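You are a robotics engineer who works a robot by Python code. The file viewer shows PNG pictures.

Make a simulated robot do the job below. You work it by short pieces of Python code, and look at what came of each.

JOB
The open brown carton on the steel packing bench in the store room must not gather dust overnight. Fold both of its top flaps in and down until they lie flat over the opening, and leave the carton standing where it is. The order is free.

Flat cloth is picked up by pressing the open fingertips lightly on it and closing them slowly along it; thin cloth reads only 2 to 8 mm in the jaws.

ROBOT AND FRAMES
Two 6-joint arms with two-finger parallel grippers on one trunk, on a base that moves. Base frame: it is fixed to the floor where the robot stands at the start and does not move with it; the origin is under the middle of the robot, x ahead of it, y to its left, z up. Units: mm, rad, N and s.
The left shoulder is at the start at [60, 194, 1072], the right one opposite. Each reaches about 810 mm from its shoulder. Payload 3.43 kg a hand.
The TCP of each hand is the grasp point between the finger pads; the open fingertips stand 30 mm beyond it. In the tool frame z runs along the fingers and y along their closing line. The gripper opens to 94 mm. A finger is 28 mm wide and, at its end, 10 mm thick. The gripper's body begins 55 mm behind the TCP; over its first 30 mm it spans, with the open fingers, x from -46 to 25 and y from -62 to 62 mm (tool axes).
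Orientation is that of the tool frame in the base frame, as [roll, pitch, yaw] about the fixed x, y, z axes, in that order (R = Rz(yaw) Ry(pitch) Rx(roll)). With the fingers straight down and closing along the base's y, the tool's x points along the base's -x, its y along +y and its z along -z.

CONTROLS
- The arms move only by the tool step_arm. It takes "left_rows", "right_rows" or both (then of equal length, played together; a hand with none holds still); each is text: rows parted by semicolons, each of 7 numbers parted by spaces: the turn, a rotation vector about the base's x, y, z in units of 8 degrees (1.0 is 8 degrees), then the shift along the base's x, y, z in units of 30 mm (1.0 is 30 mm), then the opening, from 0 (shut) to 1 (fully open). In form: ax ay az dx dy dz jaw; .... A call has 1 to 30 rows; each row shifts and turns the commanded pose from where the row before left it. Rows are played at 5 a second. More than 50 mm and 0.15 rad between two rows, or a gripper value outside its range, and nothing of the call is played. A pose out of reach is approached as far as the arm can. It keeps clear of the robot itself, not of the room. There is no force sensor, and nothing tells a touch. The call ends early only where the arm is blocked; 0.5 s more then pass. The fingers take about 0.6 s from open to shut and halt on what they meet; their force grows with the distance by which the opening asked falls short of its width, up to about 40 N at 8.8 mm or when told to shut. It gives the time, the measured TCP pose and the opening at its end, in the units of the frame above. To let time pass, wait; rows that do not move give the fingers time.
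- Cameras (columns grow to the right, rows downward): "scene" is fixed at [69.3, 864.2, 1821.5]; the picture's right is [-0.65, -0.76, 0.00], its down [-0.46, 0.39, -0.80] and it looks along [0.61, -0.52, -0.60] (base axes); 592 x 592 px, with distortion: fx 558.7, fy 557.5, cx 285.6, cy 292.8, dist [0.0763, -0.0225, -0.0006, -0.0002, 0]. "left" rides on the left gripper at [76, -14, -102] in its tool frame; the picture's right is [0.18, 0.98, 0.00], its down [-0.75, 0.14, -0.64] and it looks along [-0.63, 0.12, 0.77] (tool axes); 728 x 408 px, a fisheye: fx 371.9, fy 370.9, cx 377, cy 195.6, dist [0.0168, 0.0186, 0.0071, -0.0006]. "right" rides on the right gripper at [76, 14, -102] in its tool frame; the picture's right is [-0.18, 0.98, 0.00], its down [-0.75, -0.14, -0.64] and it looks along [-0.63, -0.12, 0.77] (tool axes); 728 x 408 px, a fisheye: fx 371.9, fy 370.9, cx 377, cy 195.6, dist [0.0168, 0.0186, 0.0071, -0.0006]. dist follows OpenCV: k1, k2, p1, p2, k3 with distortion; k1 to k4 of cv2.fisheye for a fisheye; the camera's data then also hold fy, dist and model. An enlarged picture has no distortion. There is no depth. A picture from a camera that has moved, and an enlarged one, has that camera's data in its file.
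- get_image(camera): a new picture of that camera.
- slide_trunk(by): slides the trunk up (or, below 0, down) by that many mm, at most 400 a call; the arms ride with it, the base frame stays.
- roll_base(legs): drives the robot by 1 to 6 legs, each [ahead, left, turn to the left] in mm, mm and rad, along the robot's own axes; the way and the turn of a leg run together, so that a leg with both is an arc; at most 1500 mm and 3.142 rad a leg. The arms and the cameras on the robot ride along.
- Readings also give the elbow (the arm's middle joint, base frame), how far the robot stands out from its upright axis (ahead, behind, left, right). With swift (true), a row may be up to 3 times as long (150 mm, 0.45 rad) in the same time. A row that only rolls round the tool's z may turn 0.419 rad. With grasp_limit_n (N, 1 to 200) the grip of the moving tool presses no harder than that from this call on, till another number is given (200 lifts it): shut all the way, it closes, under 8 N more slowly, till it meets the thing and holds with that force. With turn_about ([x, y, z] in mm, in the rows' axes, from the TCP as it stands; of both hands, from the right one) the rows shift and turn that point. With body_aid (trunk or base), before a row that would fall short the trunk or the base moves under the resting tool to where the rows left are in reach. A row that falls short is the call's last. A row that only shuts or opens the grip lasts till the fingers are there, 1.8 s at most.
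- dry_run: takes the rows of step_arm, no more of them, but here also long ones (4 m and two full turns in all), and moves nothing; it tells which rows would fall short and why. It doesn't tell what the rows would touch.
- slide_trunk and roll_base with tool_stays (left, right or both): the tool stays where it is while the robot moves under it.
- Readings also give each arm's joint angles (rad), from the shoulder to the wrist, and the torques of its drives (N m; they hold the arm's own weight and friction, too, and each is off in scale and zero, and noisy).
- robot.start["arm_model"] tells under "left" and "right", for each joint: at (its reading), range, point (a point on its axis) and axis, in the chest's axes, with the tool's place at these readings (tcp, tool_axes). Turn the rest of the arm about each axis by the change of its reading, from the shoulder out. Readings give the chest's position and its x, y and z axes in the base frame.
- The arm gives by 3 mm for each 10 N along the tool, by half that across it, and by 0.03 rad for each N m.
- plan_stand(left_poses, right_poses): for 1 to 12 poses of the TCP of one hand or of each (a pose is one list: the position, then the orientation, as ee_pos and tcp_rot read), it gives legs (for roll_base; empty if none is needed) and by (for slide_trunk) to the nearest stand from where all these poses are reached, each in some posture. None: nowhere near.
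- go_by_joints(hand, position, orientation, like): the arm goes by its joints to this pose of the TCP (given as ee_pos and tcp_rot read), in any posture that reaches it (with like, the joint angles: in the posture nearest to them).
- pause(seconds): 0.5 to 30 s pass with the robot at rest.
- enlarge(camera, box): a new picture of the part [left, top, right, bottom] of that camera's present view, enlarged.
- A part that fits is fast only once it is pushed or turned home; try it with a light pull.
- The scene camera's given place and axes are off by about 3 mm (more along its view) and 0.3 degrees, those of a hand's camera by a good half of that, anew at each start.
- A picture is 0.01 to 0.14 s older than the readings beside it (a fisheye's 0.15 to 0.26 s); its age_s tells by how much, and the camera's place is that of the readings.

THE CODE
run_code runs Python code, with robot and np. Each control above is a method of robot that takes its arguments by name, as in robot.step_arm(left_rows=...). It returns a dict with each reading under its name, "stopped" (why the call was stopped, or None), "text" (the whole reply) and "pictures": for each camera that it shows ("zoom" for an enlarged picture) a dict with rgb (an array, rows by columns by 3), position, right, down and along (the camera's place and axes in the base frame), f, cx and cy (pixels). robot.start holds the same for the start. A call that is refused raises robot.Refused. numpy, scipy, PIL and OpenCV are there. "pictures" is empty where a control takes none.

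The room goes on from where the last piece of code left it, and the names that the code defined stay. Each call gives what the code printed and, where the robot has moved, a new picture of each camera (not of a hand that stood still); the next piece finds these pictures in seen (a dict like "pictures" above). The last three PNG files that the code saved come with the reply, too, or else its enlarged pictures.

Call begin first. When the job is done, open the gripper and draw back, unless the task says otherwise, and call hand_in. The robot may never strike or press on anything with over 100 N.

Request:
begin()

```text
The code runs in /workdir/runs/start0.
time: 0.0
left_ee_pos: [237.7, 345.5, 1299.8]
left_tcp_rot: [-3.141, -0.002, -3.14]
left_finger_gap: 94.1
left_joint angles: [-0.042, -0.314, 0.0, 1.471, -0.38, 1.972, -0.11]
left_joint torques: [-0.72, -1.43, 0.02, -4.16, 0.04, 0.06, 0.01]
left_elbow: [-2.9, 306.6, 1364.1]
right_ee_pos: [348.9, 64.4, 1000.1]
right_tcp_rot: [-3.141, -0.001, -3.141]
right_finger_gap: 94.1
right_joint angles: [-0.785, 0.613, 0.0, 1.888, -0.311, 0.918, 1.009]
right_joint torques: [-1.46, -9.47, -0.7, -4.45, -0.08, -0.23, -0.22]
right_elbow: [209.3, -138.3, 1349.4]
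trunk travel left (down, up): [-501.0, 89.0]
robot x, y, heading: [-1.5, 0.7, -0.004]
stands out: [400.0, 305.0, 407.0, 355.0]
chest position: [0.6, 0.6, 1072.0]
chest axes: [[1.0, 0.0, 0.0002], [0.0, 1.0, 0.0001], [-0.0002, -0.0001, 1.0]]
at 0 s; pictures: scene, right, left
```

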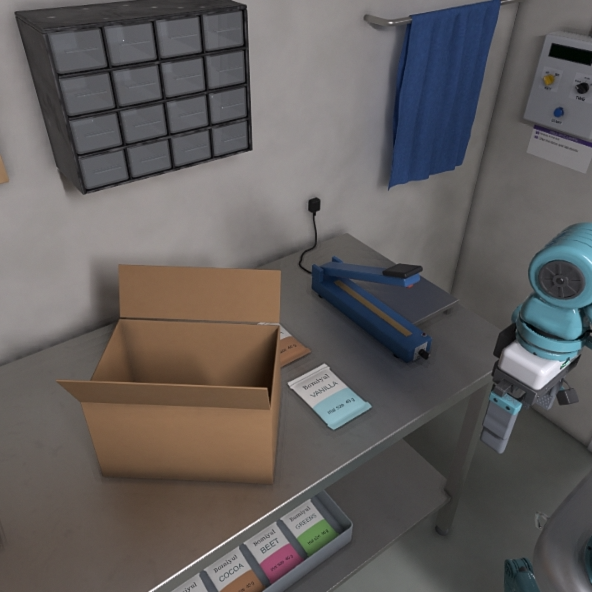

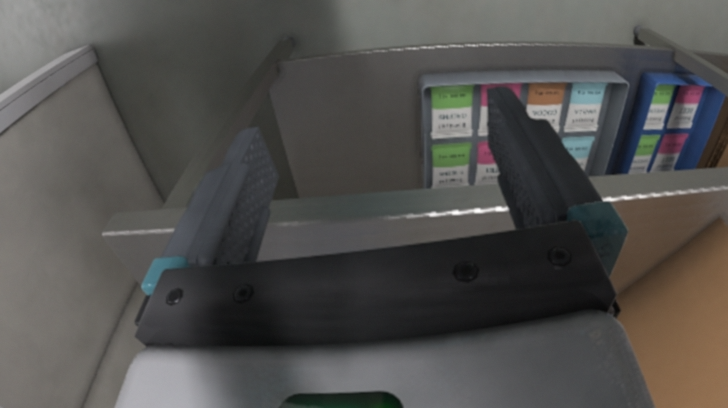

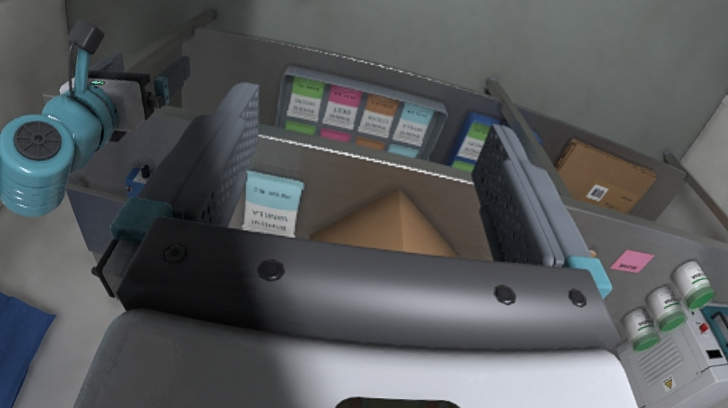

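```python
s=robot.start
print(s.keys())
for k,v in s['pictures'].items():
    print(k,{a:(b if a!='rgb' else b.shape) for a,b in v.items()})
print(s['arm_model'])
r=robot.enlarge(camera='scene',box=[40,240,320,520])
print({a:(b if a!='rgb' else b.shape) for a,b in r['pictures']['zoom'].items()})
```

```text
dict_keys(['stopped', 'text', 'time', 'left_ee_pos', 'left_tcp_rot', 'left_finger_gap', 'left_joint angles', 'left_joint torques', 'left_elbow', 'right_ee_pos', 'right_tcp_rot', 'right_finger_gap', 'right_joint angles', 'right_joint torques', 'right_elbow', 'trunk travel left (down, up)', 'robot x, y, heading', 'stands out', 'chest position', 'chest axes', 'pictures', 'arm_model'])
scene {'position': array([  69.3,  864.2, 1821.5]), 'right': array([-0.6487, -0.761 ,  0.    ]), 'down': array([-0.4573,  0.3898, -0.7994]), 'along': array([ 0.6084, -0.5186, -0.6008]), 'f': 558.7, 'cx': 285.6, 'cy': 292.8, 'fy': 557.5, 'dist': array([ 0.0763, -0.0225, -0.0006, -0.0002,  0.    ]), 'model': 'radial', 'age_s': 0.082, 'rgb': (592, 592, 3)}
right {'position': array([ 273.1,   77.6, 1102.8]), 'right': array([ 1.846e-01,  9.828e-01, -3.000e-04]), 'down': array([ 0.7543, -0.1415,  0.6411]), 'along': array([ 0.63  , -0.1186, -0.7674]), 'f': 371.9, 'cx': 377.0, 'cy': 195.6, 'fy': 370.9, 'dist': array([ 0.0168,  0.0186,  0.0071, -0.0006]), 'model': 'fisheye', 'age_s': 0.164, 'rgb': (408, 728, 3)}
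left {'position': array([ 163.2,  330.6, 1404.9]), 'right': array([-1.845e-01,  9.829e-01,  2.000e-04]), 'down': array([0.7534, 0.1412, 0.6423]), 'along': array([ 0.6313,  0.1186, -0.7664]), 'f': 371.9, 'cx': 377.0, 'cy': 195.6, 'fy': 370.9, 'dist': array([ 0.0168,  0.0186,  0.0071, -0.0006]), 'model': 'fisheye', 'age_s': 0.249, 'rgb': (408, 728, 3)}
{'left': {'at': [-0.04224, -0.31398, 0.0, 1.47096, -0.38118, 1.9724, -0.11048], 'range': [[-2.25147, 2.25147], [-1.46608, 2.05949], [0.0, 0.0], [0.03491, 2.56563], [-2.86234, 2.86234], [-2.00713, 2.00713], [-3.00197, 3.00197]], 'point': [[60.2, 140.9, -146.8], [60.2, 194.4, 0.0], [30.7, 226.8, 84.9], [-4.8, 304.7, 293.8], [63.5, 325.4, 358.9], [238.6, 344.8, 433.7], [238.6, 344.8, 363.7]], 'axis': [[0.0002, 0.343, 0.9394], [0.0421, 0.9385, -0.3427], [0.0, 0.0, 0.0], [0.0421, 0.9385, -0.3427], [-0.9148, -0.1017, -0.3908], [-0.1103, 0.9939, -0.0003], [0.0001, 0.0004, 1.0]], 'slides': [False, False, False, False, False, False, False], 'tcp': [238.6, 344.7, 228.7], 'tool_axes': [[-1.0, -0.0002, 0.0001], [-0.0002, 1.0, -0.0003], [-0.0001, -0.0004, -1.0]]}, 'right': {'at': [-0.78487, 0.61191, 0.0, 1.88775, -0.31032, 0.91822, 1.00845], 'range': [[-2.25147, 2.25147], [-1.46608, 2.05949], [0.0, 0.0], [0.03491, 2.56563], [-2.86234, 2.86234], [-2.00713, 2.00713], [-3.00197, 3.00197]], 'point': [[60.2, -140.7, -146.8], [60.2, -194.3, 0.0], [99.1, -184.7, 86.8], [210.0, -136.3, 277.4], [268.0, -64.4, 249.1], [349.0, 64.2, 132.9], [349.0, 64.2, 62.9]], 'axis': [[-0.0002, 0.3428, -0.9394], [-0.7067, 0.6646, 0.2427], [0.0, 0.0, 0.0], [-0.7067, 0.6646, 0.2427], [0.4235, 0.6721, -0.6074], [-0.846, 0.5332, 0.0001], [-0.0001, 0.0, -1.0]], 'slides': [False, False, False, False, False, False, False], 'tcp': [349.0, 64.2, -72.1], 'tool_axes': [[-1.0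, 0.0001, 0.0001], [0.0001, 1.0, 0.0], [-0.0001, 0.0, -1.0]]}}
{'position': array([  69.3,  864.2, 1821.5]), 'right': array([-0.6487, -0.761 ,  0.    ]), 'down': array([-0.4573,  0.3898, -0.7994]), 'along': array([ 0.6084, -0.5186, -0.6008]), 'f': 1189.7, 'cx': 517.1, 'cy': 112.4, 'age_s': 0.082, 'rgb': (592, 592, 3)}
at 0 s; pictures: 002_zoom.png
```

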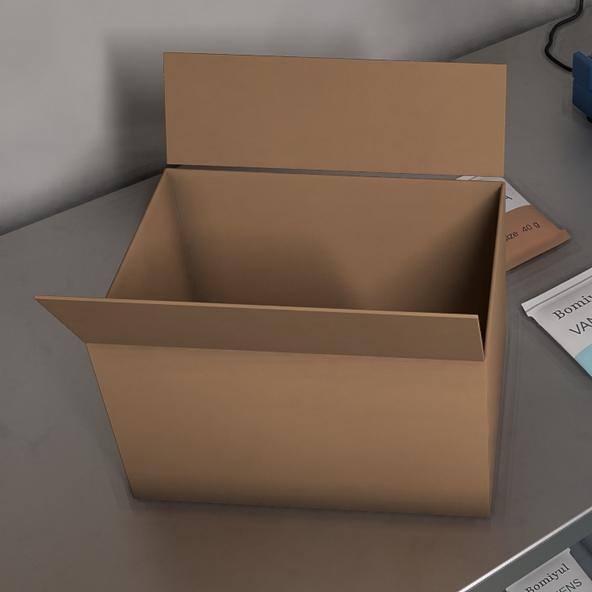

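```python
import cv2
from PIL import Image
from scipy.spatial.transform import Rotation as Rot
from scipy.optimize import least_squares
np.set_printoptions(precision=1,suppress=True,linewidth=150)
def ray(c,uv):
    K=np.array([[c['f'],0,c['cx']],[0,c.get('fy',c['f']),c['cy']],[0,0,1.]])
    p=np.array([[uv]],float)
    m=c.get('model')
    if m=='fisheye': q=cv2.fisheye.undistortPoints(p,K,np.array(c['dist'],float))[0,0]
    elif m=='radial': q=cv2.undistortPoints(p,K,np.array(c['dist'],float))[0,0]
    else: q=[(uv[0]-c['cx'])/c['f'],(uv[1]-c['cy'])/c['f']]
    d=q[0]*np.array(c['right'])+q[1]*np.array(c['down'])+np.array(c['along'])
    return np.array(c['position'],float),d/np.linalg.norm(d)
def proj(c,P):
    P=np.atleast_2d(np.array(P,float))-np.array(c['position'])
    X=np.stack([P@c['right'],P@c['down'],P@c['along']],1)
    K=np.array([[c['f'],0,c['cx']],[0,c.get('fy',c['f']),c['cy']],[0,0,1.]])
    m=c.get('model')
    if m=='fisheye':
        r=np.hypot(X[:,0],X[:,1]); th=np.arctan2(r,X[:,2]); k=c['dist']
        td=th*(1+k[0]*th**2+k[1]*th**4+k[2]*th**6+k[3]*th**8)
        return np.stack([K[0,0]*td*X[:,0]/r+K[0,2],K[1,1]*td*X[:,1]/r+K[1,2]],1)
    d=np.array(c['dist'],float) if m=='radial' else np.zeros(5)
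    return cv2.projectPoints(X,np.zeros(3),np.zeros(3),K,d)[0][:,0]
def tri(obs):
    A=np.zeros((3,3));b=np.zeros(3);R=[ray(c,uv) for c,uv in obs]
    for o,d in R:
        M=np.eye(3)-np.outer(d,d);A+=M;b+=M@o
    P=np.linalg.solve(A,b)
    return P,[np.linalg.norm(np.cross(P-o,d)) for o,d in R]
def onz(c,uv,z):
    o,d=ray(c,uv);return o+d*(z-o[2])/d[2]
Z0=r['pictures']['zoom']; L0=s['pictures']['left']; S0=s['pictures']['scene'];R0=s['pictures']['right']
print(tri([(Z0,(489,517)),(L0,(400,188))]))
print(tri([(S0,(333,429)),(L0,(303,183))]),tri([(S0,(371,406)),(L0,(248,171))]))
Image.fromarray(L0['rgb']).resize((1456,816),Image.LANCZOS).save('l0.png')
```

```text
(array([589.5, 455.6, 853.8]), [np.float64(0.8754700351940591), np.float64(0.87547003519396)])
(array([605.8, 272.8, 859.6]), [np.float64(1.3933363307961855), np.float64(1.3933363307962017)]) (array([593. , 166.9, 864.9]), [np.float64(0.26719562767435556), np.float64(0.26719562767429317)])
at 0 s; pictures: l0.png
```

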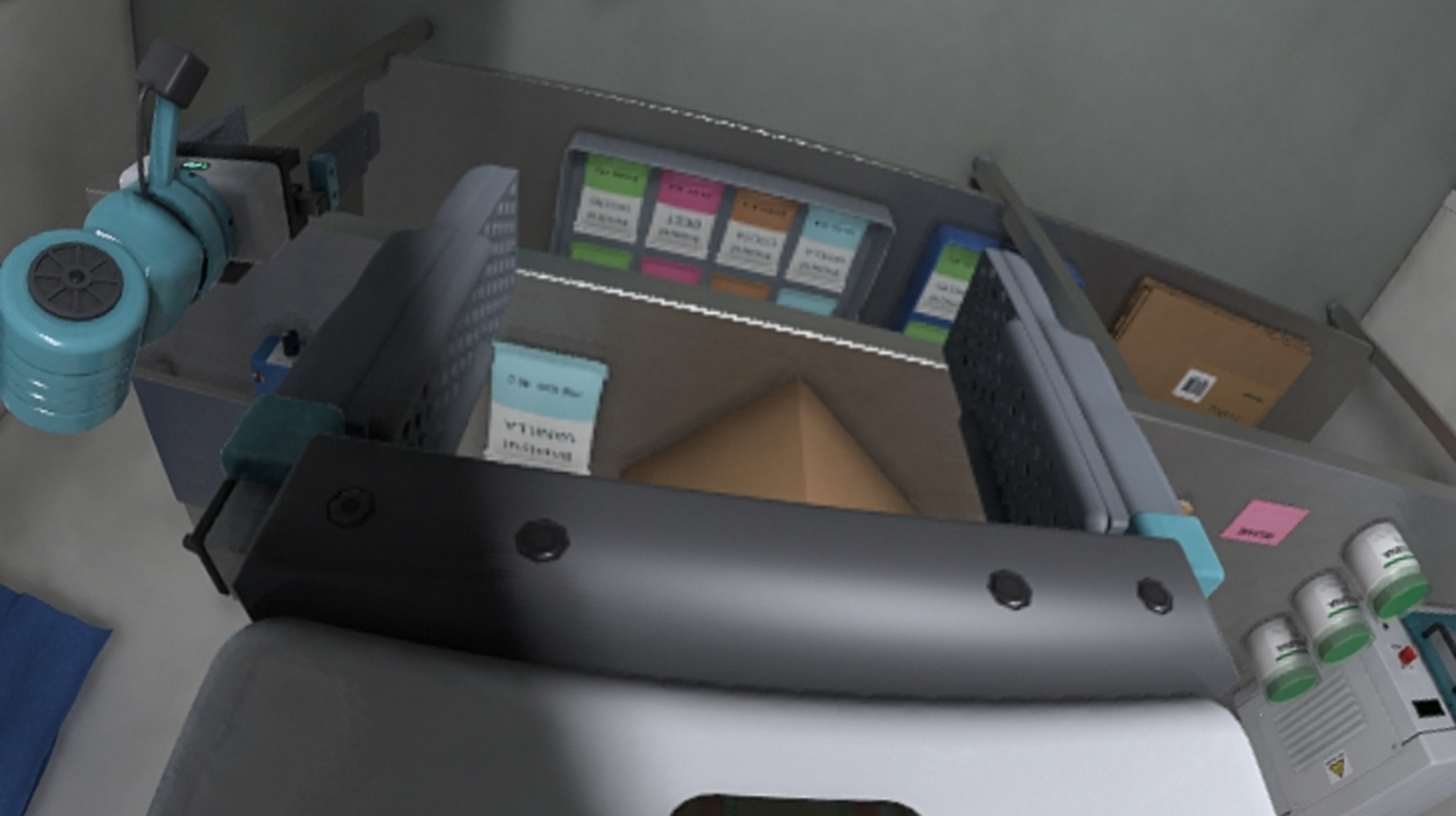

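```python
def model(p):
    x,y,yaw,L,W,H,FA,FB,aA,aB,z0=p
    u=np.array([np.cos(yaw),np.sin(yaw),0]); v=np.array([np.sin(yaw),-np.cos(yaw),0]); z=np.array([0,0,1.])
    O=np.array([x,y,z0])
    # u along hinge (away from robot), v from A (near scene camera) to B
    P={}
    P['Abot0']=O;P['Abot1']=O+L*u;P['Bbot0']=O+W*v
    P['A0']=O+H*z;P['A1']=O+H*z+L*u;P['B0']=O+H*z+W*v;P['B1']=O+H*z+W*v+L*u
    dA=np.cos(aA)*v+np.sin(aA)*z; dB=-np.cos(aB)*v+np.sin(aB)*z
    P['At0']=P['A0']+FA*dA;P['At1']=P['A1']+FA*dA;P['Bt0']=P['B0']+FB*dB;P['Bt1']=P['B1']+FB*dB
    return P
ob={'Abot0':(489,517),'Abot1':(133,498),'A1':(86,343),'A0':(485,361),'B1':(166,168),'B0':(503,182),'Bt1':(163,52),'Bt0':(506,65),'At1':(35,296),'At0':(478,315)}
def res(p):
    P=model(p);e=[]
    for k,uv in ob.items(): e+=list(proj(Z0,P[k])[0]-uv)
    e+=list(proj(L0,P['Abot0'])[0]-(400,188))
    e+=list(proj(L0,P['Bbot0'])[0]-(310,237))
    e.append((p[6]-p[7])*.5)
    return e
f=least_squares(res,[590,455,.8,330,220,200,110,110,2,2,855])
print(np.round(f.x,3).tolist(),np.round(f.fun,1));P=model(f.x)
for k in P:print(k,P[k])
print(np.degrees(f.x[[2,8,9]]))
```

```text
[589.718, 455.563, 0.807, 335.901, 230.585, 213.927, 113.173, 115.141, 1.988, 2.041, 853.56] [-0.4 -1.1  1.6 -0.1 -0.7  0.6 -0.2  0.5  0.   0.2  0.6 -1.   0.1  1.1  0.5 -0.6 -0.7 -0.1 -0.4 -0.1  0.1 -0.3  0.6 -0.9 -1. ]
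Abot0 [589.7 455.6 853.6]
Abot1 [822.1 698.1 853.6]
Bbot0 [756.2 296.  853.6]
A0 [ 589.7  455.6 1067.5]
A1 [ 822.1  698.1 1067.5]
B0 [ 756.2  296.  1067.5]
B1 [ 988.6  538.6 1067.5]
At0 [ 556.6  487.3 1171. ]
At1 [ 789.   729.8 1171. ]
Bt0 [ 793.9  260.  1170.2]
Bt1 [1026.2  502.5 1170.2]
[ 46.2 113.9 116.9]
at 0 s; pictures: none, as the robot has not moved
```

```python
for uv in [(152,590),(300,494),(490,374),(0,367),(100,329),(345,235),(500,330)]:
    print(uv,onz(S0,uv,854))
def onx(c,uv,x):
    o,d=ray(c,uv);return o+d*(x-o[0])/d[0]
for uv in [(84,193),(252,150),(62,170)]:
    print('cab',onx(S0,uv,1120),onx(S0,uv,1250))
U=np.array([np.cos(.807),np.sin(.807),0]);V=np.array([np.sin(.807),-np.cos(.807),0]);Zv=np.array([0,0,1.])
def toolR(zdir,xhint):
    z=np.array(zdir,float);z/=np.linalg.norm(z);x=np.array(xhint,float);x-=z*(x@z);x/=np.linalg.norm(x)
    return np.stack([x,np.cross(z,x),z],1)
def rpy(R):return Rot.from_matrix(R).as_euler('xyz').tolist()
def pose(tip,R):return (np.array(tip)-30*R[:,2]).tolist()+rpy(R)
for tilt in [0,20,30]:
  t=np.radians(tilt)
  R=toolR(np.sin(t)*np.array([1,0,0])-np.cos(t)*Zv,[-1,0,0])
  A=P['A0']+140*U;B=P['B0']+140*U
  lp=[pose(A-80*V+80*Zv,R),pose(A+85*Zv,R),pose(A+85*V,R),pose(A-80*V+160*Zv,R)]
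  rp=[pose(B+80*V+80*Zv,R),pose(B+85*Zv,R),pose(B-85*V,R),pose(B+80*V+160*Zv,R)]
  for nm,kw in [('both',dict(left_poses=lp,right_poses=rp)),('left only',dict(left_poses=lp+rp)),('rightB',dict(right_poses=rp))]:
    q=robot.plan_stand(**kw);print(tilt,nm,q['text'] if q else q)
```

```text
(152, 590) [565.  733.8 854. ]
(300, 494) [536.5 429.3 854. ]
(490, 374) [ 485.  -132.8  854. ]
(0, 367) [1268.1  746.4  854. ]
(100, 329) [1244.9  504.1  854. ]
(345, 235) [1165.3 -330.4  854. ]
(500, 330) [ 560.4 -293.   854. ]
cab [1120.   503.3 1297.1] [1250.   458.7 1232.2]
cab [1120.    76.7 1275. ] [1250.   -20.7 1207.4]
cab [1120.   533.6 1355.3] [1250.   492.7 1297.7]
0 both legs: None
by: None
0 left only legs: None
by: None
0 rightB legs: None
by: None
20 both legs: None
by: None
20 left only legs: None
by: None
20 rightB legs: None
by: None
30 both legs: None
by: None
30 left only legs: None
by: None
30 rightB legs: [[150.0, 375.0, 0.0], [0.0, 0.0, 1.047]]
by: 0.0
at 0 s; pictures: scene
```

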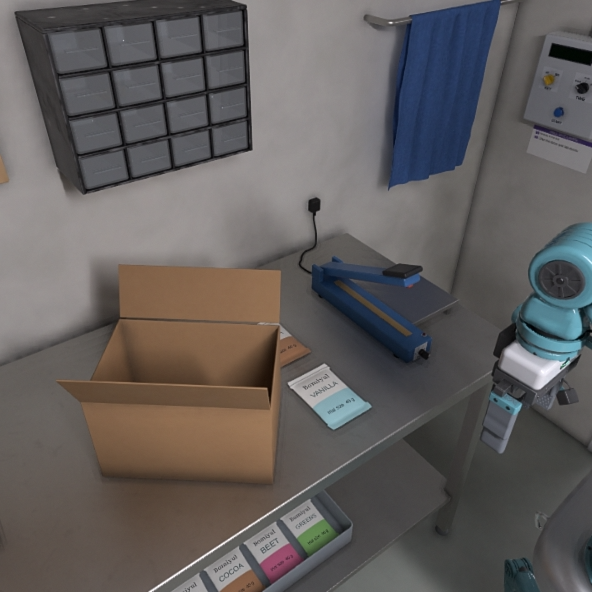

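```python
AM=s['arm_model']
print(np.round(np.array(AM['left']['tool_axes']),3))
def fk(h,q):
    m=AM[h];R=np.eye(3);t=np.zeros(3);pts=[]
    for i in range(7):
        p=np.array(m['point'][i]);a=np.array(m['axis'][i])
        pts.append(R@p+t)
        if i==2: continue
        Ri=Rot.from_rotvec(a/np.linalg.norm(a)*(q[i]-m['at'][i])).as_matrix()
        t=R@(p-Ri@p)+t;R=R@Ri
    return R@np.array(m['tcp'])+t,R@np.array(m['tool_axes']).T,pts
idx=[0,1,3,4,5,6]
def ik(h,pos,R,stand,q0):
    # stand: x,y,heading,chest z
    Rb=Rot.from_euler('z',stand[2]).as_matrix();pb=Rb.T@(np.array(pos)-[stand[0],stand[1],stand[3]]);Rt=Rb.T@R
    rg=np.array(AM[h]['range'])[idx]
    def e(x):
        q=np.zeros(7);q[idx]=x;p,Rr,_=fk(h,q)
        return np.r_[p-pb,200*Rot.from_matrix(Rr@Rt.T).as_rotvec()]
    x0=np.clip(np.array(q0)[idx],rg[:,0]+.02,rg[:,1]-.02)
    o=least_squares(e,x0,bounds=(rg[:,0]+.01,rg[:,1]-.01),max_nfev=40)
    q=np.zeros(7);q[idx]=o.x
    return q,np.linalg.norm(o.fun)
for h in ['left','right']:
    pts=np.array(AM[h]['point']);print(np.linalg.norm(pts[3]-pts[1]),np.linalg.norm(pts[5]-pts[3]))
np.set_printoptions(precision=2,suppress=True,linewidth=150)
A=P['A0']+140*U;B=P['B0']+140*U
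for stand in [(130,450,0,1140),(130,450,0.5,1140)]:
  for tilt in [20,30]:
    t=np.radians(tilt)
    R=toolR(np.sin(t)*U-np.cos(t)*Zv,-U)
    print(stand,tilt)
    for h,tips in [('left',[A-80*V+80*Zv,A+85*Zv,A+85*V]),('right',[B+80*V+80*Zv,B+85*Zv,B-85*V])]:
        for tp in tips:
            q,e=ik(h,tp-30*R[:,2],R,stand,[0,.6,0,1,0,1,0]);print(h,tp,q,round(e,1))
```

```text
[[-1. -0.  0.]
 [-0.  1. -0.]
 [-0. -0. -1.]]
320.48327569469205 283.59051465096644
320.55389562443315 283.5515826088791
(130, 450, 0, 1140) 20
left [ 628.77  612.01 1147.49] [-0.4   0.38  0.    1.67 -0.71  1.19  1.47] 0.0
left [ 686.55  556.67 1152.49] [-0.46  0.63  0.    1.31 -0.67  1.31  1.43] 0.0
left [ 747.94  497.88 1067.49] [-0.45  0.99  0.    0.98 -0.68  1.28  1.45] 0.0
right [ 910.82  341.81 1147.49] [-0.16  1.17  0.    0.23 -0.13  1.27 -0.7 ] 69.7
right [ 853.05  397.14 1152.49] [-0.26  1.17  0.    0.23 -0.15  1.4  -0.6 ] 36.1
right [ 791.66  455.94 1067.49] [-0.33  1.06  0.    0.76 -0.18  1.13 -0.46] 0.0
(130, 450, 0, 1140) 30
left [ 628.77  612.01 1147.49] [-0.47  0.37  0.    1.79 -0.91  1.16  1.67] 0.0
left [ 686.55  556.67 1152.49] [-0.52  0.61  0.    1.43 -0.86  1.26  1.6 ] 0.0
left [ 747.94  497.88 1067.49] [-0.5   0.97  0.    1.12 -0.88  1.23  1.63] 0.0
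right [ 910.82  341.81 1147.49] [-0.11  1.17  0.    0.23  0.    1.21 -0.76] 48.6
right [ 853.05  397.14 1152.49] [-0.22  1.16  0.    0.23 -0.03  1.34 -0.65] 13.2
right [ 791.66  455.94 1067.49] [-0.29  0.9   0.    1.1  -0.08  0.79 -0.54] 0.0
(130, 450, 0.5, 1140) 20
left [ 628.77  612.01 1147.49] [-0.78  0.84  0.    1.14 -0.58  1.29  1.23] 0.0
left [ 686.55  556.67 1152.49] [-0.84  1.32  0.    0.23 -0.55  1.67  1.05] 3.1
left [ 747.94  497.88 1067.49] [-0.86  1.5   0.    0.23 -0.56  1.41  1.16] 35.7
right [ 910.82  341.81 1147.49] [ 0.39  0.93  0.    0.23 -0.09  1.54 -0.77] 13.3
right [ 853.05  397.14 1152.49] [ 0.27  0.61  0.    0.89 -0.14  1.26 -0.62] 0.0
right [ 791.66  455.94 1067.49] [ 0.18  0.49  0.    1.48 -0.23  0.81 -0.42] 0.0
(130, 450, 0.5, 1140) 30
left [ 628.77  612.01 1147.49] [-0.84  0.79  0.    1.31 -0.78  1.18  1.41] 0.0
left [ 686.55  556.67 1152.49] [-0.89  1.12  0.    0.72 -0.72  1.41  1.27] 0.0
left [ 747.94  497.88 1067.49] [-0.9   1.53  0.    0.23 -0.71  1.39  1.23] 23.2
right [ 910.82  341.81 1147.49] [ 0.44  0.76  0.    0.59  0.07  1.28 -0.84] 0.0
right [ 853.05  397.14 1152.49] [ 0.32  0.48  0.    1.16  0.01  0.98 -0.72] 0.0
right [ 791.66  455.94 1067.49] [ 0.24  0.41  0.    1.66 -0.07  0.55 -0.58] 0.0
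at 0 s; pictures: none, as the robot has not moved
```

```python
cur=dict(s)
def upd(r):
    global cur
    cur={**cur,**{k:v for k,v in r.items() if k not in('pictures',)}}
    if r.get('stopped'): print('STOPPED',r['stopped'])
    return r
def getp(h): return np.array(cur[h+'_ee_pos'],float),Rot.from_euler('xyz',cur[h+'_tcp_rot']).as_matrix()
jaw={'left':1.,'right':1.}
def mkrows(h,wps,step=30,ang=.12,j=None):
    p,R=getp(h);rows=[]
    if j is not None: jaw[h]=j
    for p2,R2 in wps:
        p2=np.array(p2,float);R2=R if R2 is None else R2
        rv=Rot.from_matrix(R2@R.T).as_rotvec();d=p2-p
        n=max(1,int(np.ceil(np.linalg.norm(d)/step)),int(np.ceil(np.linalg.norm(rv)/ang)))
        rows+=[' '.join('%.5f'%x for x in np.r_[rv/n/np.radians(8),d/n/30,jaw[h]])]*n
        p,R=p2,R2
    return rows
def go(h,wps,step=30,ang=.12,j=None,dry=False):
    rows=mkrows(h,wps,step,ang,j)
    if dry:
        r=robot.dry_run(**{h+'_rows':';'.join(rows[:30])});print(len(rows),r['text']);return r
    for i in range(0,len(rows),30):
        r=upd(robot.step_arm(**{h+'_rows':';'.join(rows[i:i+30])}))
        if r.get('stopped'):break
    print(h,'at',cur[h+'_ee_pos'],'err',np.round(np.array(cur[h+'_ee_pos'])-wps[-1][0],1),'q',cur[h+'_joint angles'],'t',cur['time'])
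    return r
r=go('right',[((330,20,1150),None),((260,-200,1290),None)])
print(r['text'])
r=upd(robot.slide_trunk(by=60));print(r['text'])
```

```text
right at [258.3, -200.3, 1290.2] err [-1.7 -0.3  0.2] q [-0.614, -0.204, 0.0, 1.609, -0.302, 1.925, 0.536] t 3.5
time: 3.5
left_ee_pos: [238.0, 345.9, 1299.6]
left_tcp_rot: [-3.141, -0.002, -3.14]
left_finger_gap: 94.1
left_joint angles: [-0.044, -0.314, 0.0, 1.471, -0.38, 1.972, -0.11]
left_joint torques: [-0.96, -1.59, 0.05, -4.12, 0.0, 0.03, 0.02]
left_elbow: [-2.9, 306.6, 1364.1]
right_ee_pos: [258.3, -200.3, 1290.2]
right_tcp_rot: [3.14, -0.001, -3.141]
right_finger_gap: 94.1
right_joint angles: [-0.614, -0.204, 0.0, 1.609, -0.302, 1.925, 0.536]
right_joint torques: [-0.44, -2.43, -0.2, -4.16, -0.11, -0.18, -0.24]
right_elbow: [35.7, -319.8, 1366.4]
right joints allow a turn about the tool's z of: [2.443, -3.491]
trunk travel left (down, up): [-501.0, 89.0]
robot x, y, heading: [-1.5, 0.7, -0.004]
stands out: [309.0, 305.0, 407.0, 396.0]
chest position: [1.0, 1.1, 1071.9]
chest axes: [[1.0, 0.0, -0.0002], [0.0, 1.0, -0.0004], [0.0002, 0.0004, 1.0]]
time: 4.9
left_ee_pos: [238.1, 344.4, 1359.6]
left_tcp_rot: [-3.141, -0.002, -3.14]
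left_finger_gap: 94.1
left_joint angles: [-0.044, -0.316, 0.0, 1.471, -0.382, 1.972, -0.11]
left_joint torques: [-1.2, -0.86, -0.02, -4.4, -0.03, 0.14, 0.05]
left_elbow: [-5.1, 304.3, 1421.8]
right_ee_pos: [257.7, -200.5, 1350.7]
right_tcp_rot: [-3.141, -0.001, -3.141]
right_finger_gap: 94.1
right_joint angles: [-0.616, -0.202, 0.0, 1.606, -0.304, 1.929, 0.536]
right_joint torques: [0.04, -1.88, -0.33, -4.48, -0.06, -0.09, -0.28]
right_elbow: [37.5, -321.8, 1424.0]
trunk travel left (down, up): [-561.0, 29.0]
robot x, y, heading: [-1.5, 0.7, -0.004]
stands out: [309.0, 305.0, 406.0, 396.0]
chest position: [0.3, 0.2, 1130.6]
chest axes: [[1.0, 0.0, -0.0001], [0.0, 1.0, 0.0001], [0.0001, -0.0001, 1.0]]
at 5 s; pictures: scene, right, left
```

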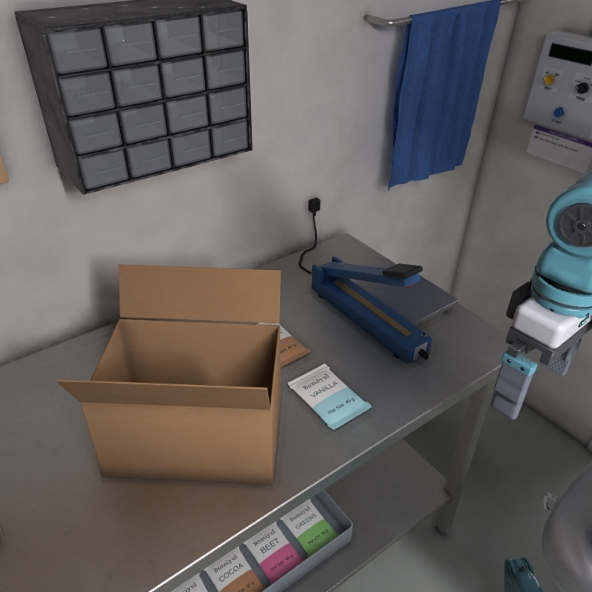

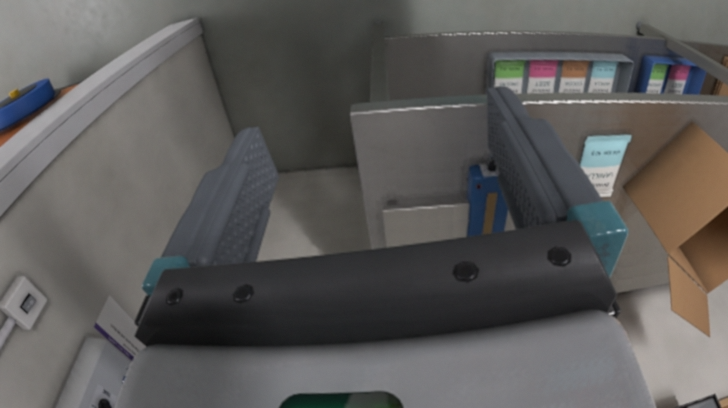

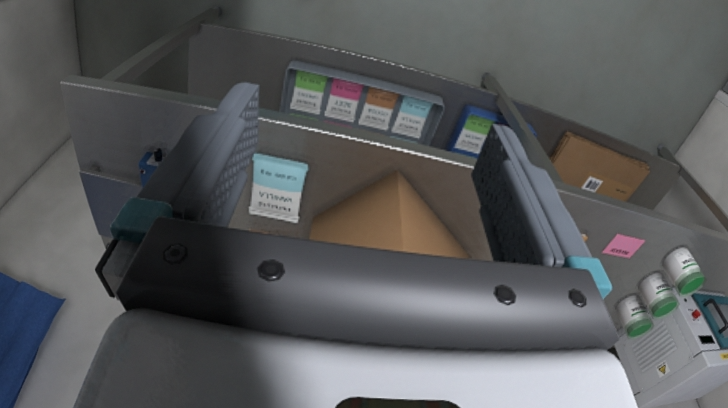

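```python
p,R=getp('left')
R2=Rot.from_euler('z',1.45).as_matrix()@R
r=go('left',[(p+[20,20,-40],R2)],ang=.2 if False else .14)
```

```text
left at [258.6, 363.9, 1321.3] err [ 0.5 -0.5  1.7] q [0.124, -0.297, 0.0, 1.578, -0.356, 1.801, 1.234] t 7.5
at 8 s; pictures: scene, left
```

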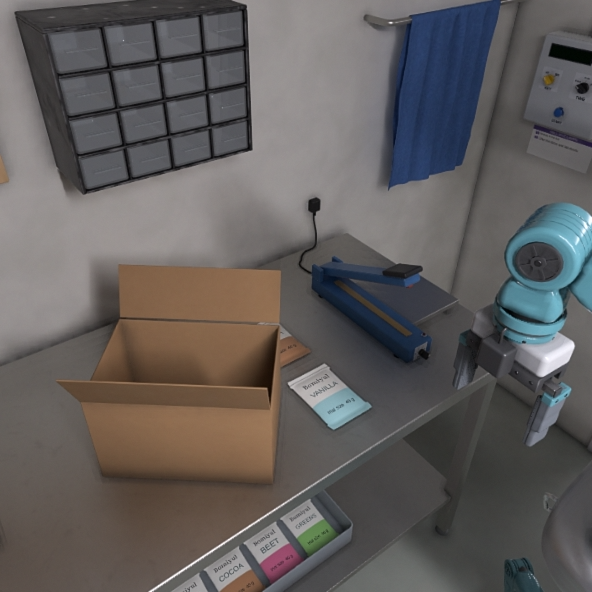

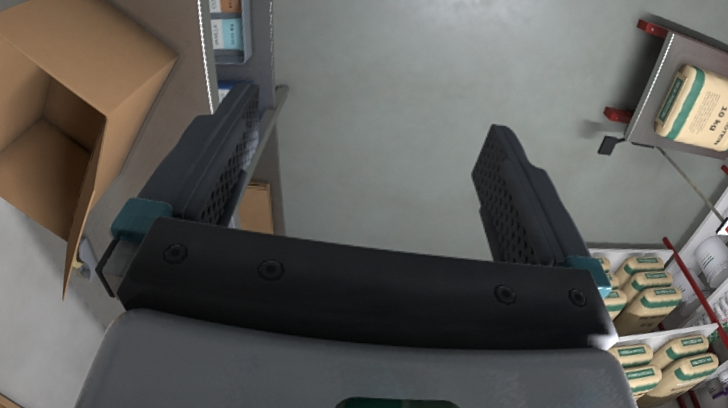

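```python
L1=seen['left'];print(onz(L1,(600,150),0),onz(L1,(625,135),200),onz(L1,(640,25),50),onz(L1,(595,245),0))
def clear(st):
    c,sn=np.cos(st[2]),np.sin(st[2])
    return min(497+.092*(st[1]+a*sn+b*c)-(st[0]+a*c-b*sn) for a in(305,-305) for b in (355,-355))
def wristdist(h,tip,R,st):
    Rb=Rot.from_euler('z',st[2]).as_matrix();w=Rb.T@(tip-235*R[:,2]-[st[0],st[1],st[3]])
    return np.linalg.norm(w-[60,194*(1 if h=='left' else -1),0])
t=np.radians(28);Rw=toolR(np.sin(t)*U-np.cos(t)*Zv,-U)
A=P['A0']+150*U;B=P['B0']+150*U
out=[]
for hd in np.arange(-.2,1.3,.1):
  for y in range(350,700,25):
    x=clear((0,y,hd))-30;st=(x,y,hd,1140)
    dl=max(wristdist('left',tp,Rw,st) for tp in [A-80*V+80*Zv,A+85*Zv,A+85*V])
    dr=max(wristdist('right',tp,Rw,st) for tp in [B+80*V+80*Zv,B+85*Zv,B-85*V,B+80*V+140*Zv])
    dlb=max(wristdist('left',tp,Rw,st) for tp in [B+80*V+80*Zv,B+85*Zv,B-85*V,B+80*V+140*Zv])
    out.append((max(dl,dr),dl,dr,dlb,x,y,hd))
out=np.array(out);print(out[np.argsort(out[:,0])[:8]]);print(out[np.argsort(out[:,2])[:5]]);print(out[np.argsort(out[:,3])[:5]])
```

```text
[-926.71 1103.7     0.  ] [-858.82  898.    200.  ] [-841.12  443.32   50.  ] [-1249.39  1805.57     0.  ]
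[[657.93 505.11 657.93 762.26 206.08 525.    -0.1 ]
 [658.34 493.2  658.34 749.73 203.78 500.    -0.1 ]
 [658.48 517.96 658.48 775.4  208.38 550.    -0.1 ]
 [659.7  482.3  659.7  737.84 201.48 475.    -0.1 ]
 [659.98 531.69 659.98 789.12 210.68 575.    -0.1 ]
 [662.01 472.49 662.01 726.63 199.18 450.    -0.1 ]
 [662.44 546.23 662.44 803.39 212.98 600.    -0.1 ]
 [665.26 463.82 665.26 716.12 196.88 425.    -0.1 ]]
[[ 778.96  778.96  633.41  990.1    72.13  350.      1.2 ]
 [ 778.74  778.74  634.47  993.48   74.43  375.      1.2 ]
 [ 779.32  779.32  636.51  997.48   76.73  400.      1.2 ]
 [ 780.71  780.71  639.53 1002.09   79.03  425.      1.2 ]
 [ 782.91  782.91  643.52 1007.31   81.33  450.      1.2 ]]
[[680.51 445.39 680.51 689.13 189.98 350.    -0.1 ]
 [674.53 450.22 674.53 697.33 192.28 375.    -0.1 ]
 [729.76 457.63 729.76 698.75 156.19 350.    -0.2 ]
 [669.44 456.38 669.44 706.34 194.58 400.    -0.1 ]
 [723.92 461.78 723.92 706.48 158.49 375.    -0.2 ]]
at 8 s; pictures: none, as the robot has not moved
```

```python
p,R=getp('left')
Rd=toolR([0,0,-1],[-1,0,0])
r=go('left',[(p,Rd),(p+[40,0,-60],toolR([0.1,.3,-1],[.5,1,0]))],ang=.14)
```

```text
left at [297.3, 364.4, 1261.9] err [-1.3  0.5  0.6] q [-0.031, -0.302, 0.0, 1.89, -0.644, 1.485, -1.998] t 13.1
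at 13 s; pictures: scene, left
```

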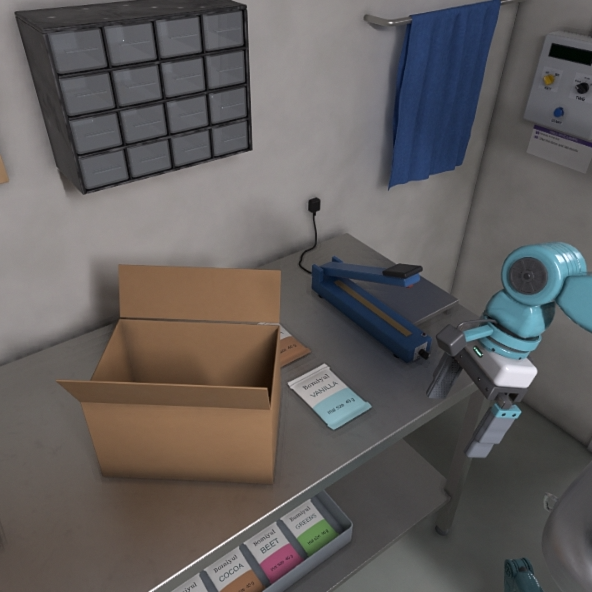

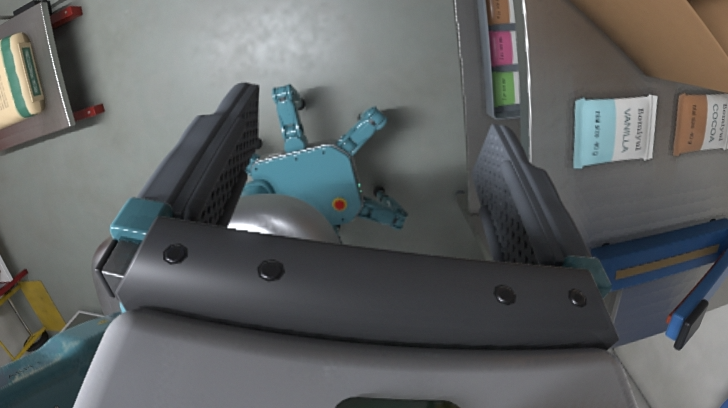

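```python
L2=seen['left']
for uv in [(283,86),(378,110),(404,225)]:print(onz(L2,uv,100),onz(L2,uv,200))
def clear(st):
    return min(497+.092*(st[1]+360*np.sin(a))-(st[0]+360*np.cos(a)) for a in st[2]+np.radians([-90,-35,-25,25,35,90]))
A=P['A0']+150*U;B=P['B0']+150*U
out=[]
t=np.radians(30);Rw=toolR(np.sin(t)*U-np.cos(t)*Zv,-U)
for hd in np.arange(-.2,1.3,.1):
  for y in range(300,700,25):
    x=clear((0,y,hd))-25;st=(x,y,hd,1150)
    dl=max(wristdist('left',tp,Rw,st) for tp in [A-80*V+80*Zv,A+85*Zv,A+85*V])
    dr=max(wristdist('right',tp,Rw,st) for tp in [B+75*V+80*Zv,B+85*Zv,B-85*V,B+75*V+130*Zv])
    out.append((max(dl,dr),dl,dr,x,y,hd))
out=np.array(out);print(out[np.argsort(out[:,0])[:8]]);print(out[np.argsort(out[:,2])[:5]])
```

```text
[-32.44 385.77 100.  ] [ -5.77 387.38 200.  ]
[257.14 202.45 100.  ] [261.26 218.33 200.  ]
[ 225.45 -253.89  100.  ] [ 232.04 -202.48  200.  ]
[[601.6  601.6  598.41 145.05 375.     0.5 ]
 [602.43 597.9  602.43 142.75 350.     0.5 ]
 [604.82 601.27 604.82 152.43 450.     0.4 ]
 [606.31 594.19 606.31 150.13 425.     0.4 ]
 [606.32 606.32 595.42 147.35 400.     0.5 ]
 [607.46 595.24 607.46 140.45 325.     0.5 ]
 [608.84 588.09 608.84 147.83 400.     0.4 ]
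 [609.31 609.31 604.37 154.73 475.     0.4 ]]
[[639.99 639.99 519.31 185.68 375.     1.  ]
 [638.41 638.41 519.37 183.38 350.     1.  ]
 [642.56 642.56 520.47 187.98 400.     1.  ]
 [637.81 637.81 520.63 181.08 325.     1.  ]
 [646.09 646.09 522.83 190.28 425.     1.  ]]
at 13 s; pictures: none, as the robot has not moved
```

```python
t=np.radians(25);RA=toolR(np.sin(t)*U-np.cos(t)*Zv,-U)
r=go('left',[((290,340,1330),Rd),((320,280,1330),RA)],ang=.14,j=0)
r=upd(robot.roll_base(legs=[[0,450,0],[140,0,0]]));print(r['text'])
```

```text
left at [320.8, 280.6, 1328.1] err [ 0.8  0.6 -1.9] q [-0.501, -0.265, 0.0, 1.78, -0.735, 1.646, 1.211] t 18.0
time: 26.9
left_ee_pos: [466.0, 728.5, 1325.4]
left_tcp_rot: [3.14, 0.435, -2.33]
left_finger_gap: 0.0
left_joint angles: [-0.499, -0.265, 0.0, 1.782, -0.733, 1.642, 1.208]
left_joint torques: [-1.0, -0.68, -0.02, -5.01, -0.29, -0.13, -0.04]
left_elbow: [159.7, 771.8, 1419.5]
right_ee_pos: [403.7, 247.3, 1350.0]
right_tcp_rot: [3.141, -0.003, -3.141]
right_finger_gap: 94.1
right_joint angles: [-0.614, -0.199, 0.0, 1.604, -0.304, 1.93, 0.534]
right_joint torques: [0.37, -3.51, -0.47, -4.38, -0.1, -0.01, -0.32]
right_elbow: [178.5, 127.5, 1424.1]
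trunk travel left (down, up): [-560.0, 30.0]
robot x, y, heading: [139.2, 447.4, -0.003]
stands out: [359.0, 306.0, 401.0, 393.0]
chest position: [145.0, 447.2, 1131.1]
chest axes: [[1.0, 0.0001, -0.0028], [-0.0001, 1.0, -0.0016], [0.0028, 0.0016, 1.0]]
at 27 s; pictures: scene, right, left
```

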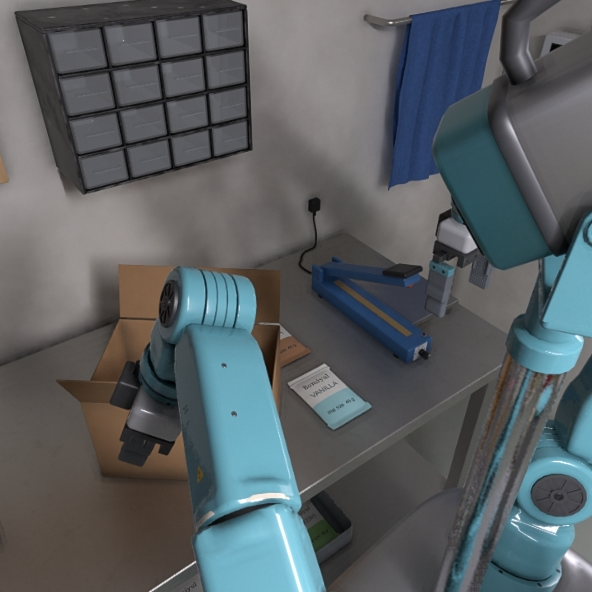

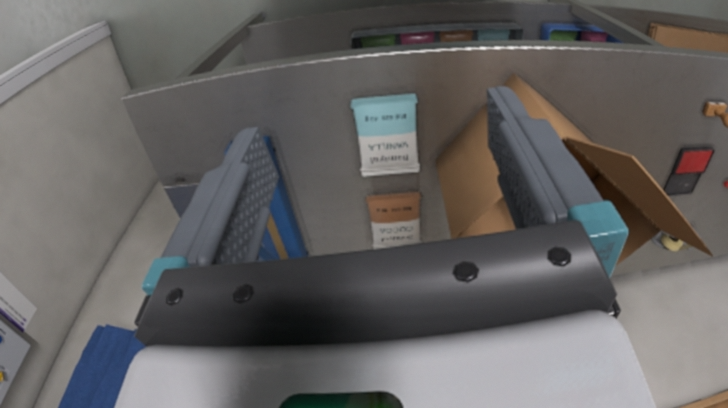

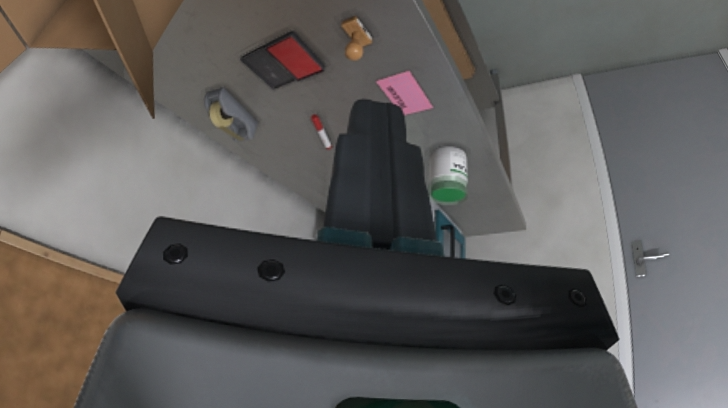

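```python
C=(P['A0']+P['B1'])/2;print(C)
t=np.radians(50);Robs=toolR(np.sin(t)*U-np.cos(t)*Zv,-U)
pobs=C-400*U-30*V;pobs[2]=1200
print(pobs)
go('right',[(pobs+[0,0,80],Robs),(pobs,Robs)],dry=True)
r=go('right',[(pobs+[0,0,80],Robs),(pobs,Robs)])
from PIL import ImageDraw
EDG=[('A0','A1'),('B0','B1'),('A0','B0'),('A1','B1'),('A0','At0'),('At0','At1'),('At1','A1'),('B0','Bt0'),('Bt0','Bt1'),('Bt1','B1'),('A0','Abot0'),('B0','Bbot0'),('A1','Abot1')]
def overlay(c,P,name,sc=2,box=None):
    im=Image.fromarray(c['rgb']);im=im.resize((im.width*sc,im.height*sc),Image.LANCZOS);d=ImageDraw.Draw(im)
    for k,v in P.items():
        x,y=(proj(c,v)[0]+.5)*sc;d.ellipse([x-2,y-2,x+2,y+2],fill=(255,0,0))
    if box: im=im.crop([b*sc for b in box])
    im.save(name)
r=robot.get_image(camera='right');overlay(r['pictures']['right'],P,'o.png')
```

```text
[ 789.16  497.07 1067.49]
[ 490.83  228.93 1200.  ]
13 every row is in reach
right at [489.9, 228.1, 1200.1] err [-0.9 -0.8  0.1] q [0.33, -0.382, 0.0, 2.339, 0.667, 0.829, -1.613] t 29.9
at 30 s; pictures: scene, right, left, o.png
```

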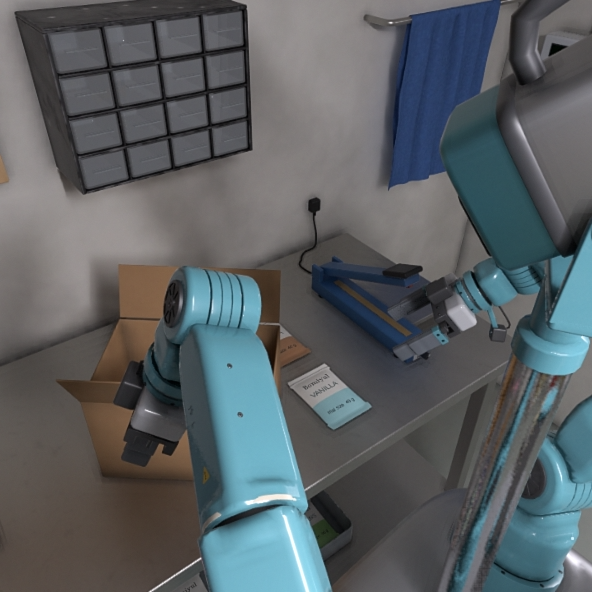

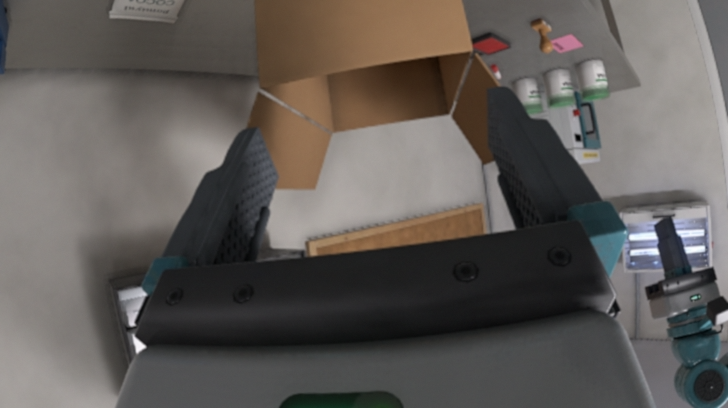

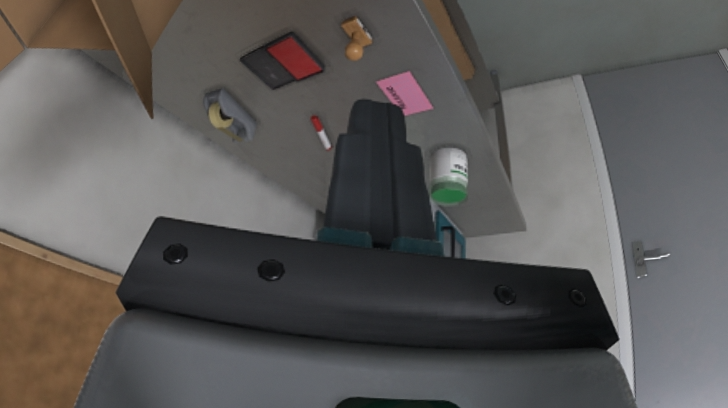

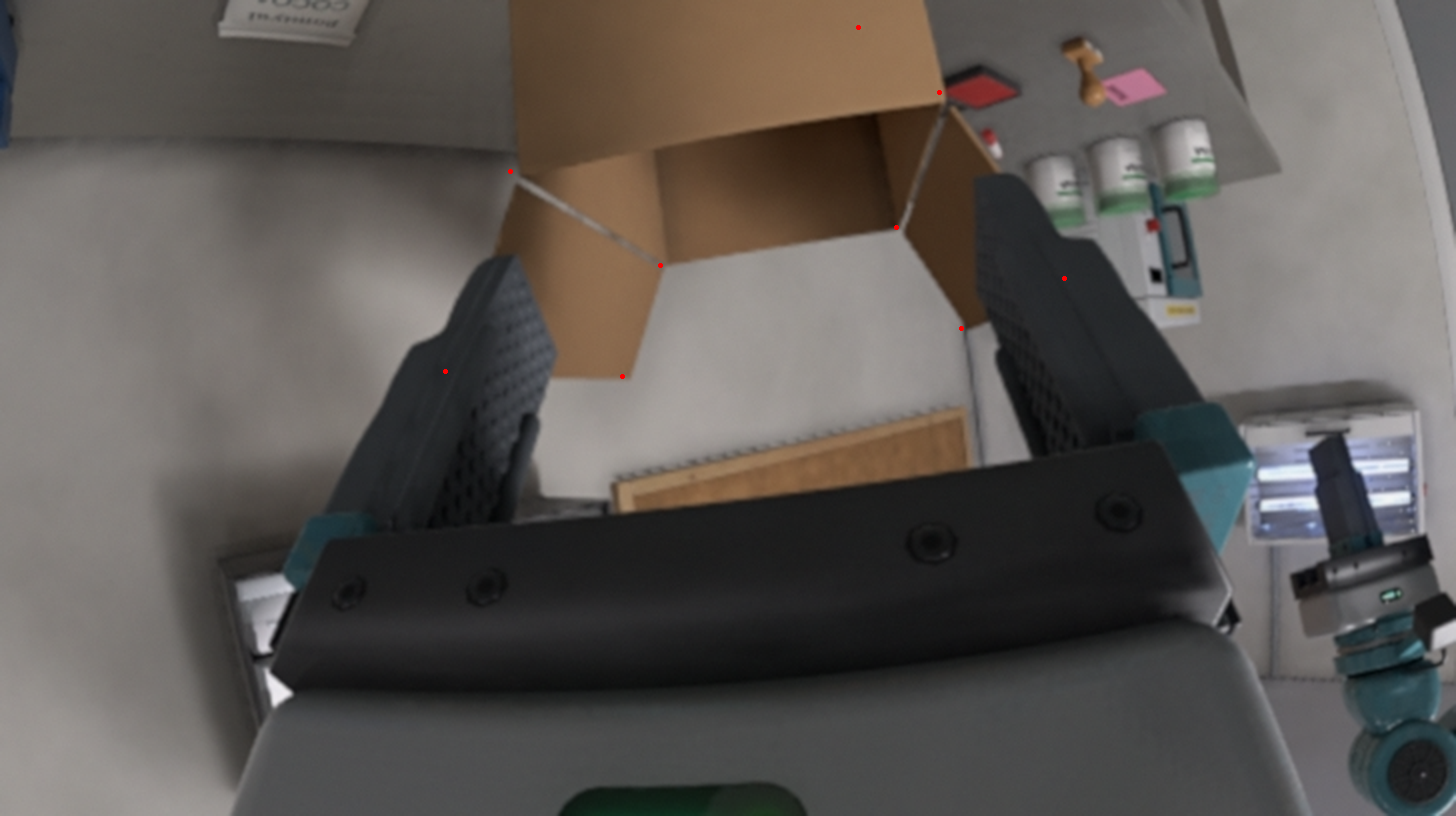

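```python
A=P['A0']+160*U
def tcpA(v,z): return A+v*V+z*Zv-30*RA[:,2]
r=go('right',[(pobs-70*V,Robs)])
go('left',[(tcpA(-90,180),RA),(tcpA(-85,85),RA),(tcpA(-10,90),RA),(tcpA(50,75),RA),(tcpA(85,5),RA)],step=40,dry=True)
r=go('left',[(tcpA(-90,180),RA),(tcpA(-85,85),RA)],step=20)
def look(cam='right',name='o.png',box=(200,0,560,260),sc=4,PP=None):
    c=robot.get_image(camera=cam)['pictures'][cam];overlay(c,PP or P,name,sc,box)
    Image.open(name).rotate(180 if cam!='scene' else 0).save(name);return c
c=look()
```

```text
right at [438.0, 277.1, 1199.4] err [-2.3 -0.2 -0.6] q [0.108, -0.588, 0.0, 2.517, 0.56, 0.737, -1.354] t 31.0
15 every row is in reach
left at [631.5, 619.7, 1178.2] err [ 1.3 -1.1 -1.5] q [-0.405, 0.33, 0.0, 1.723, -0.801, 1.187, 1.508] t 34.7
at 35 s; pictures: scene, right, left, o.png
```

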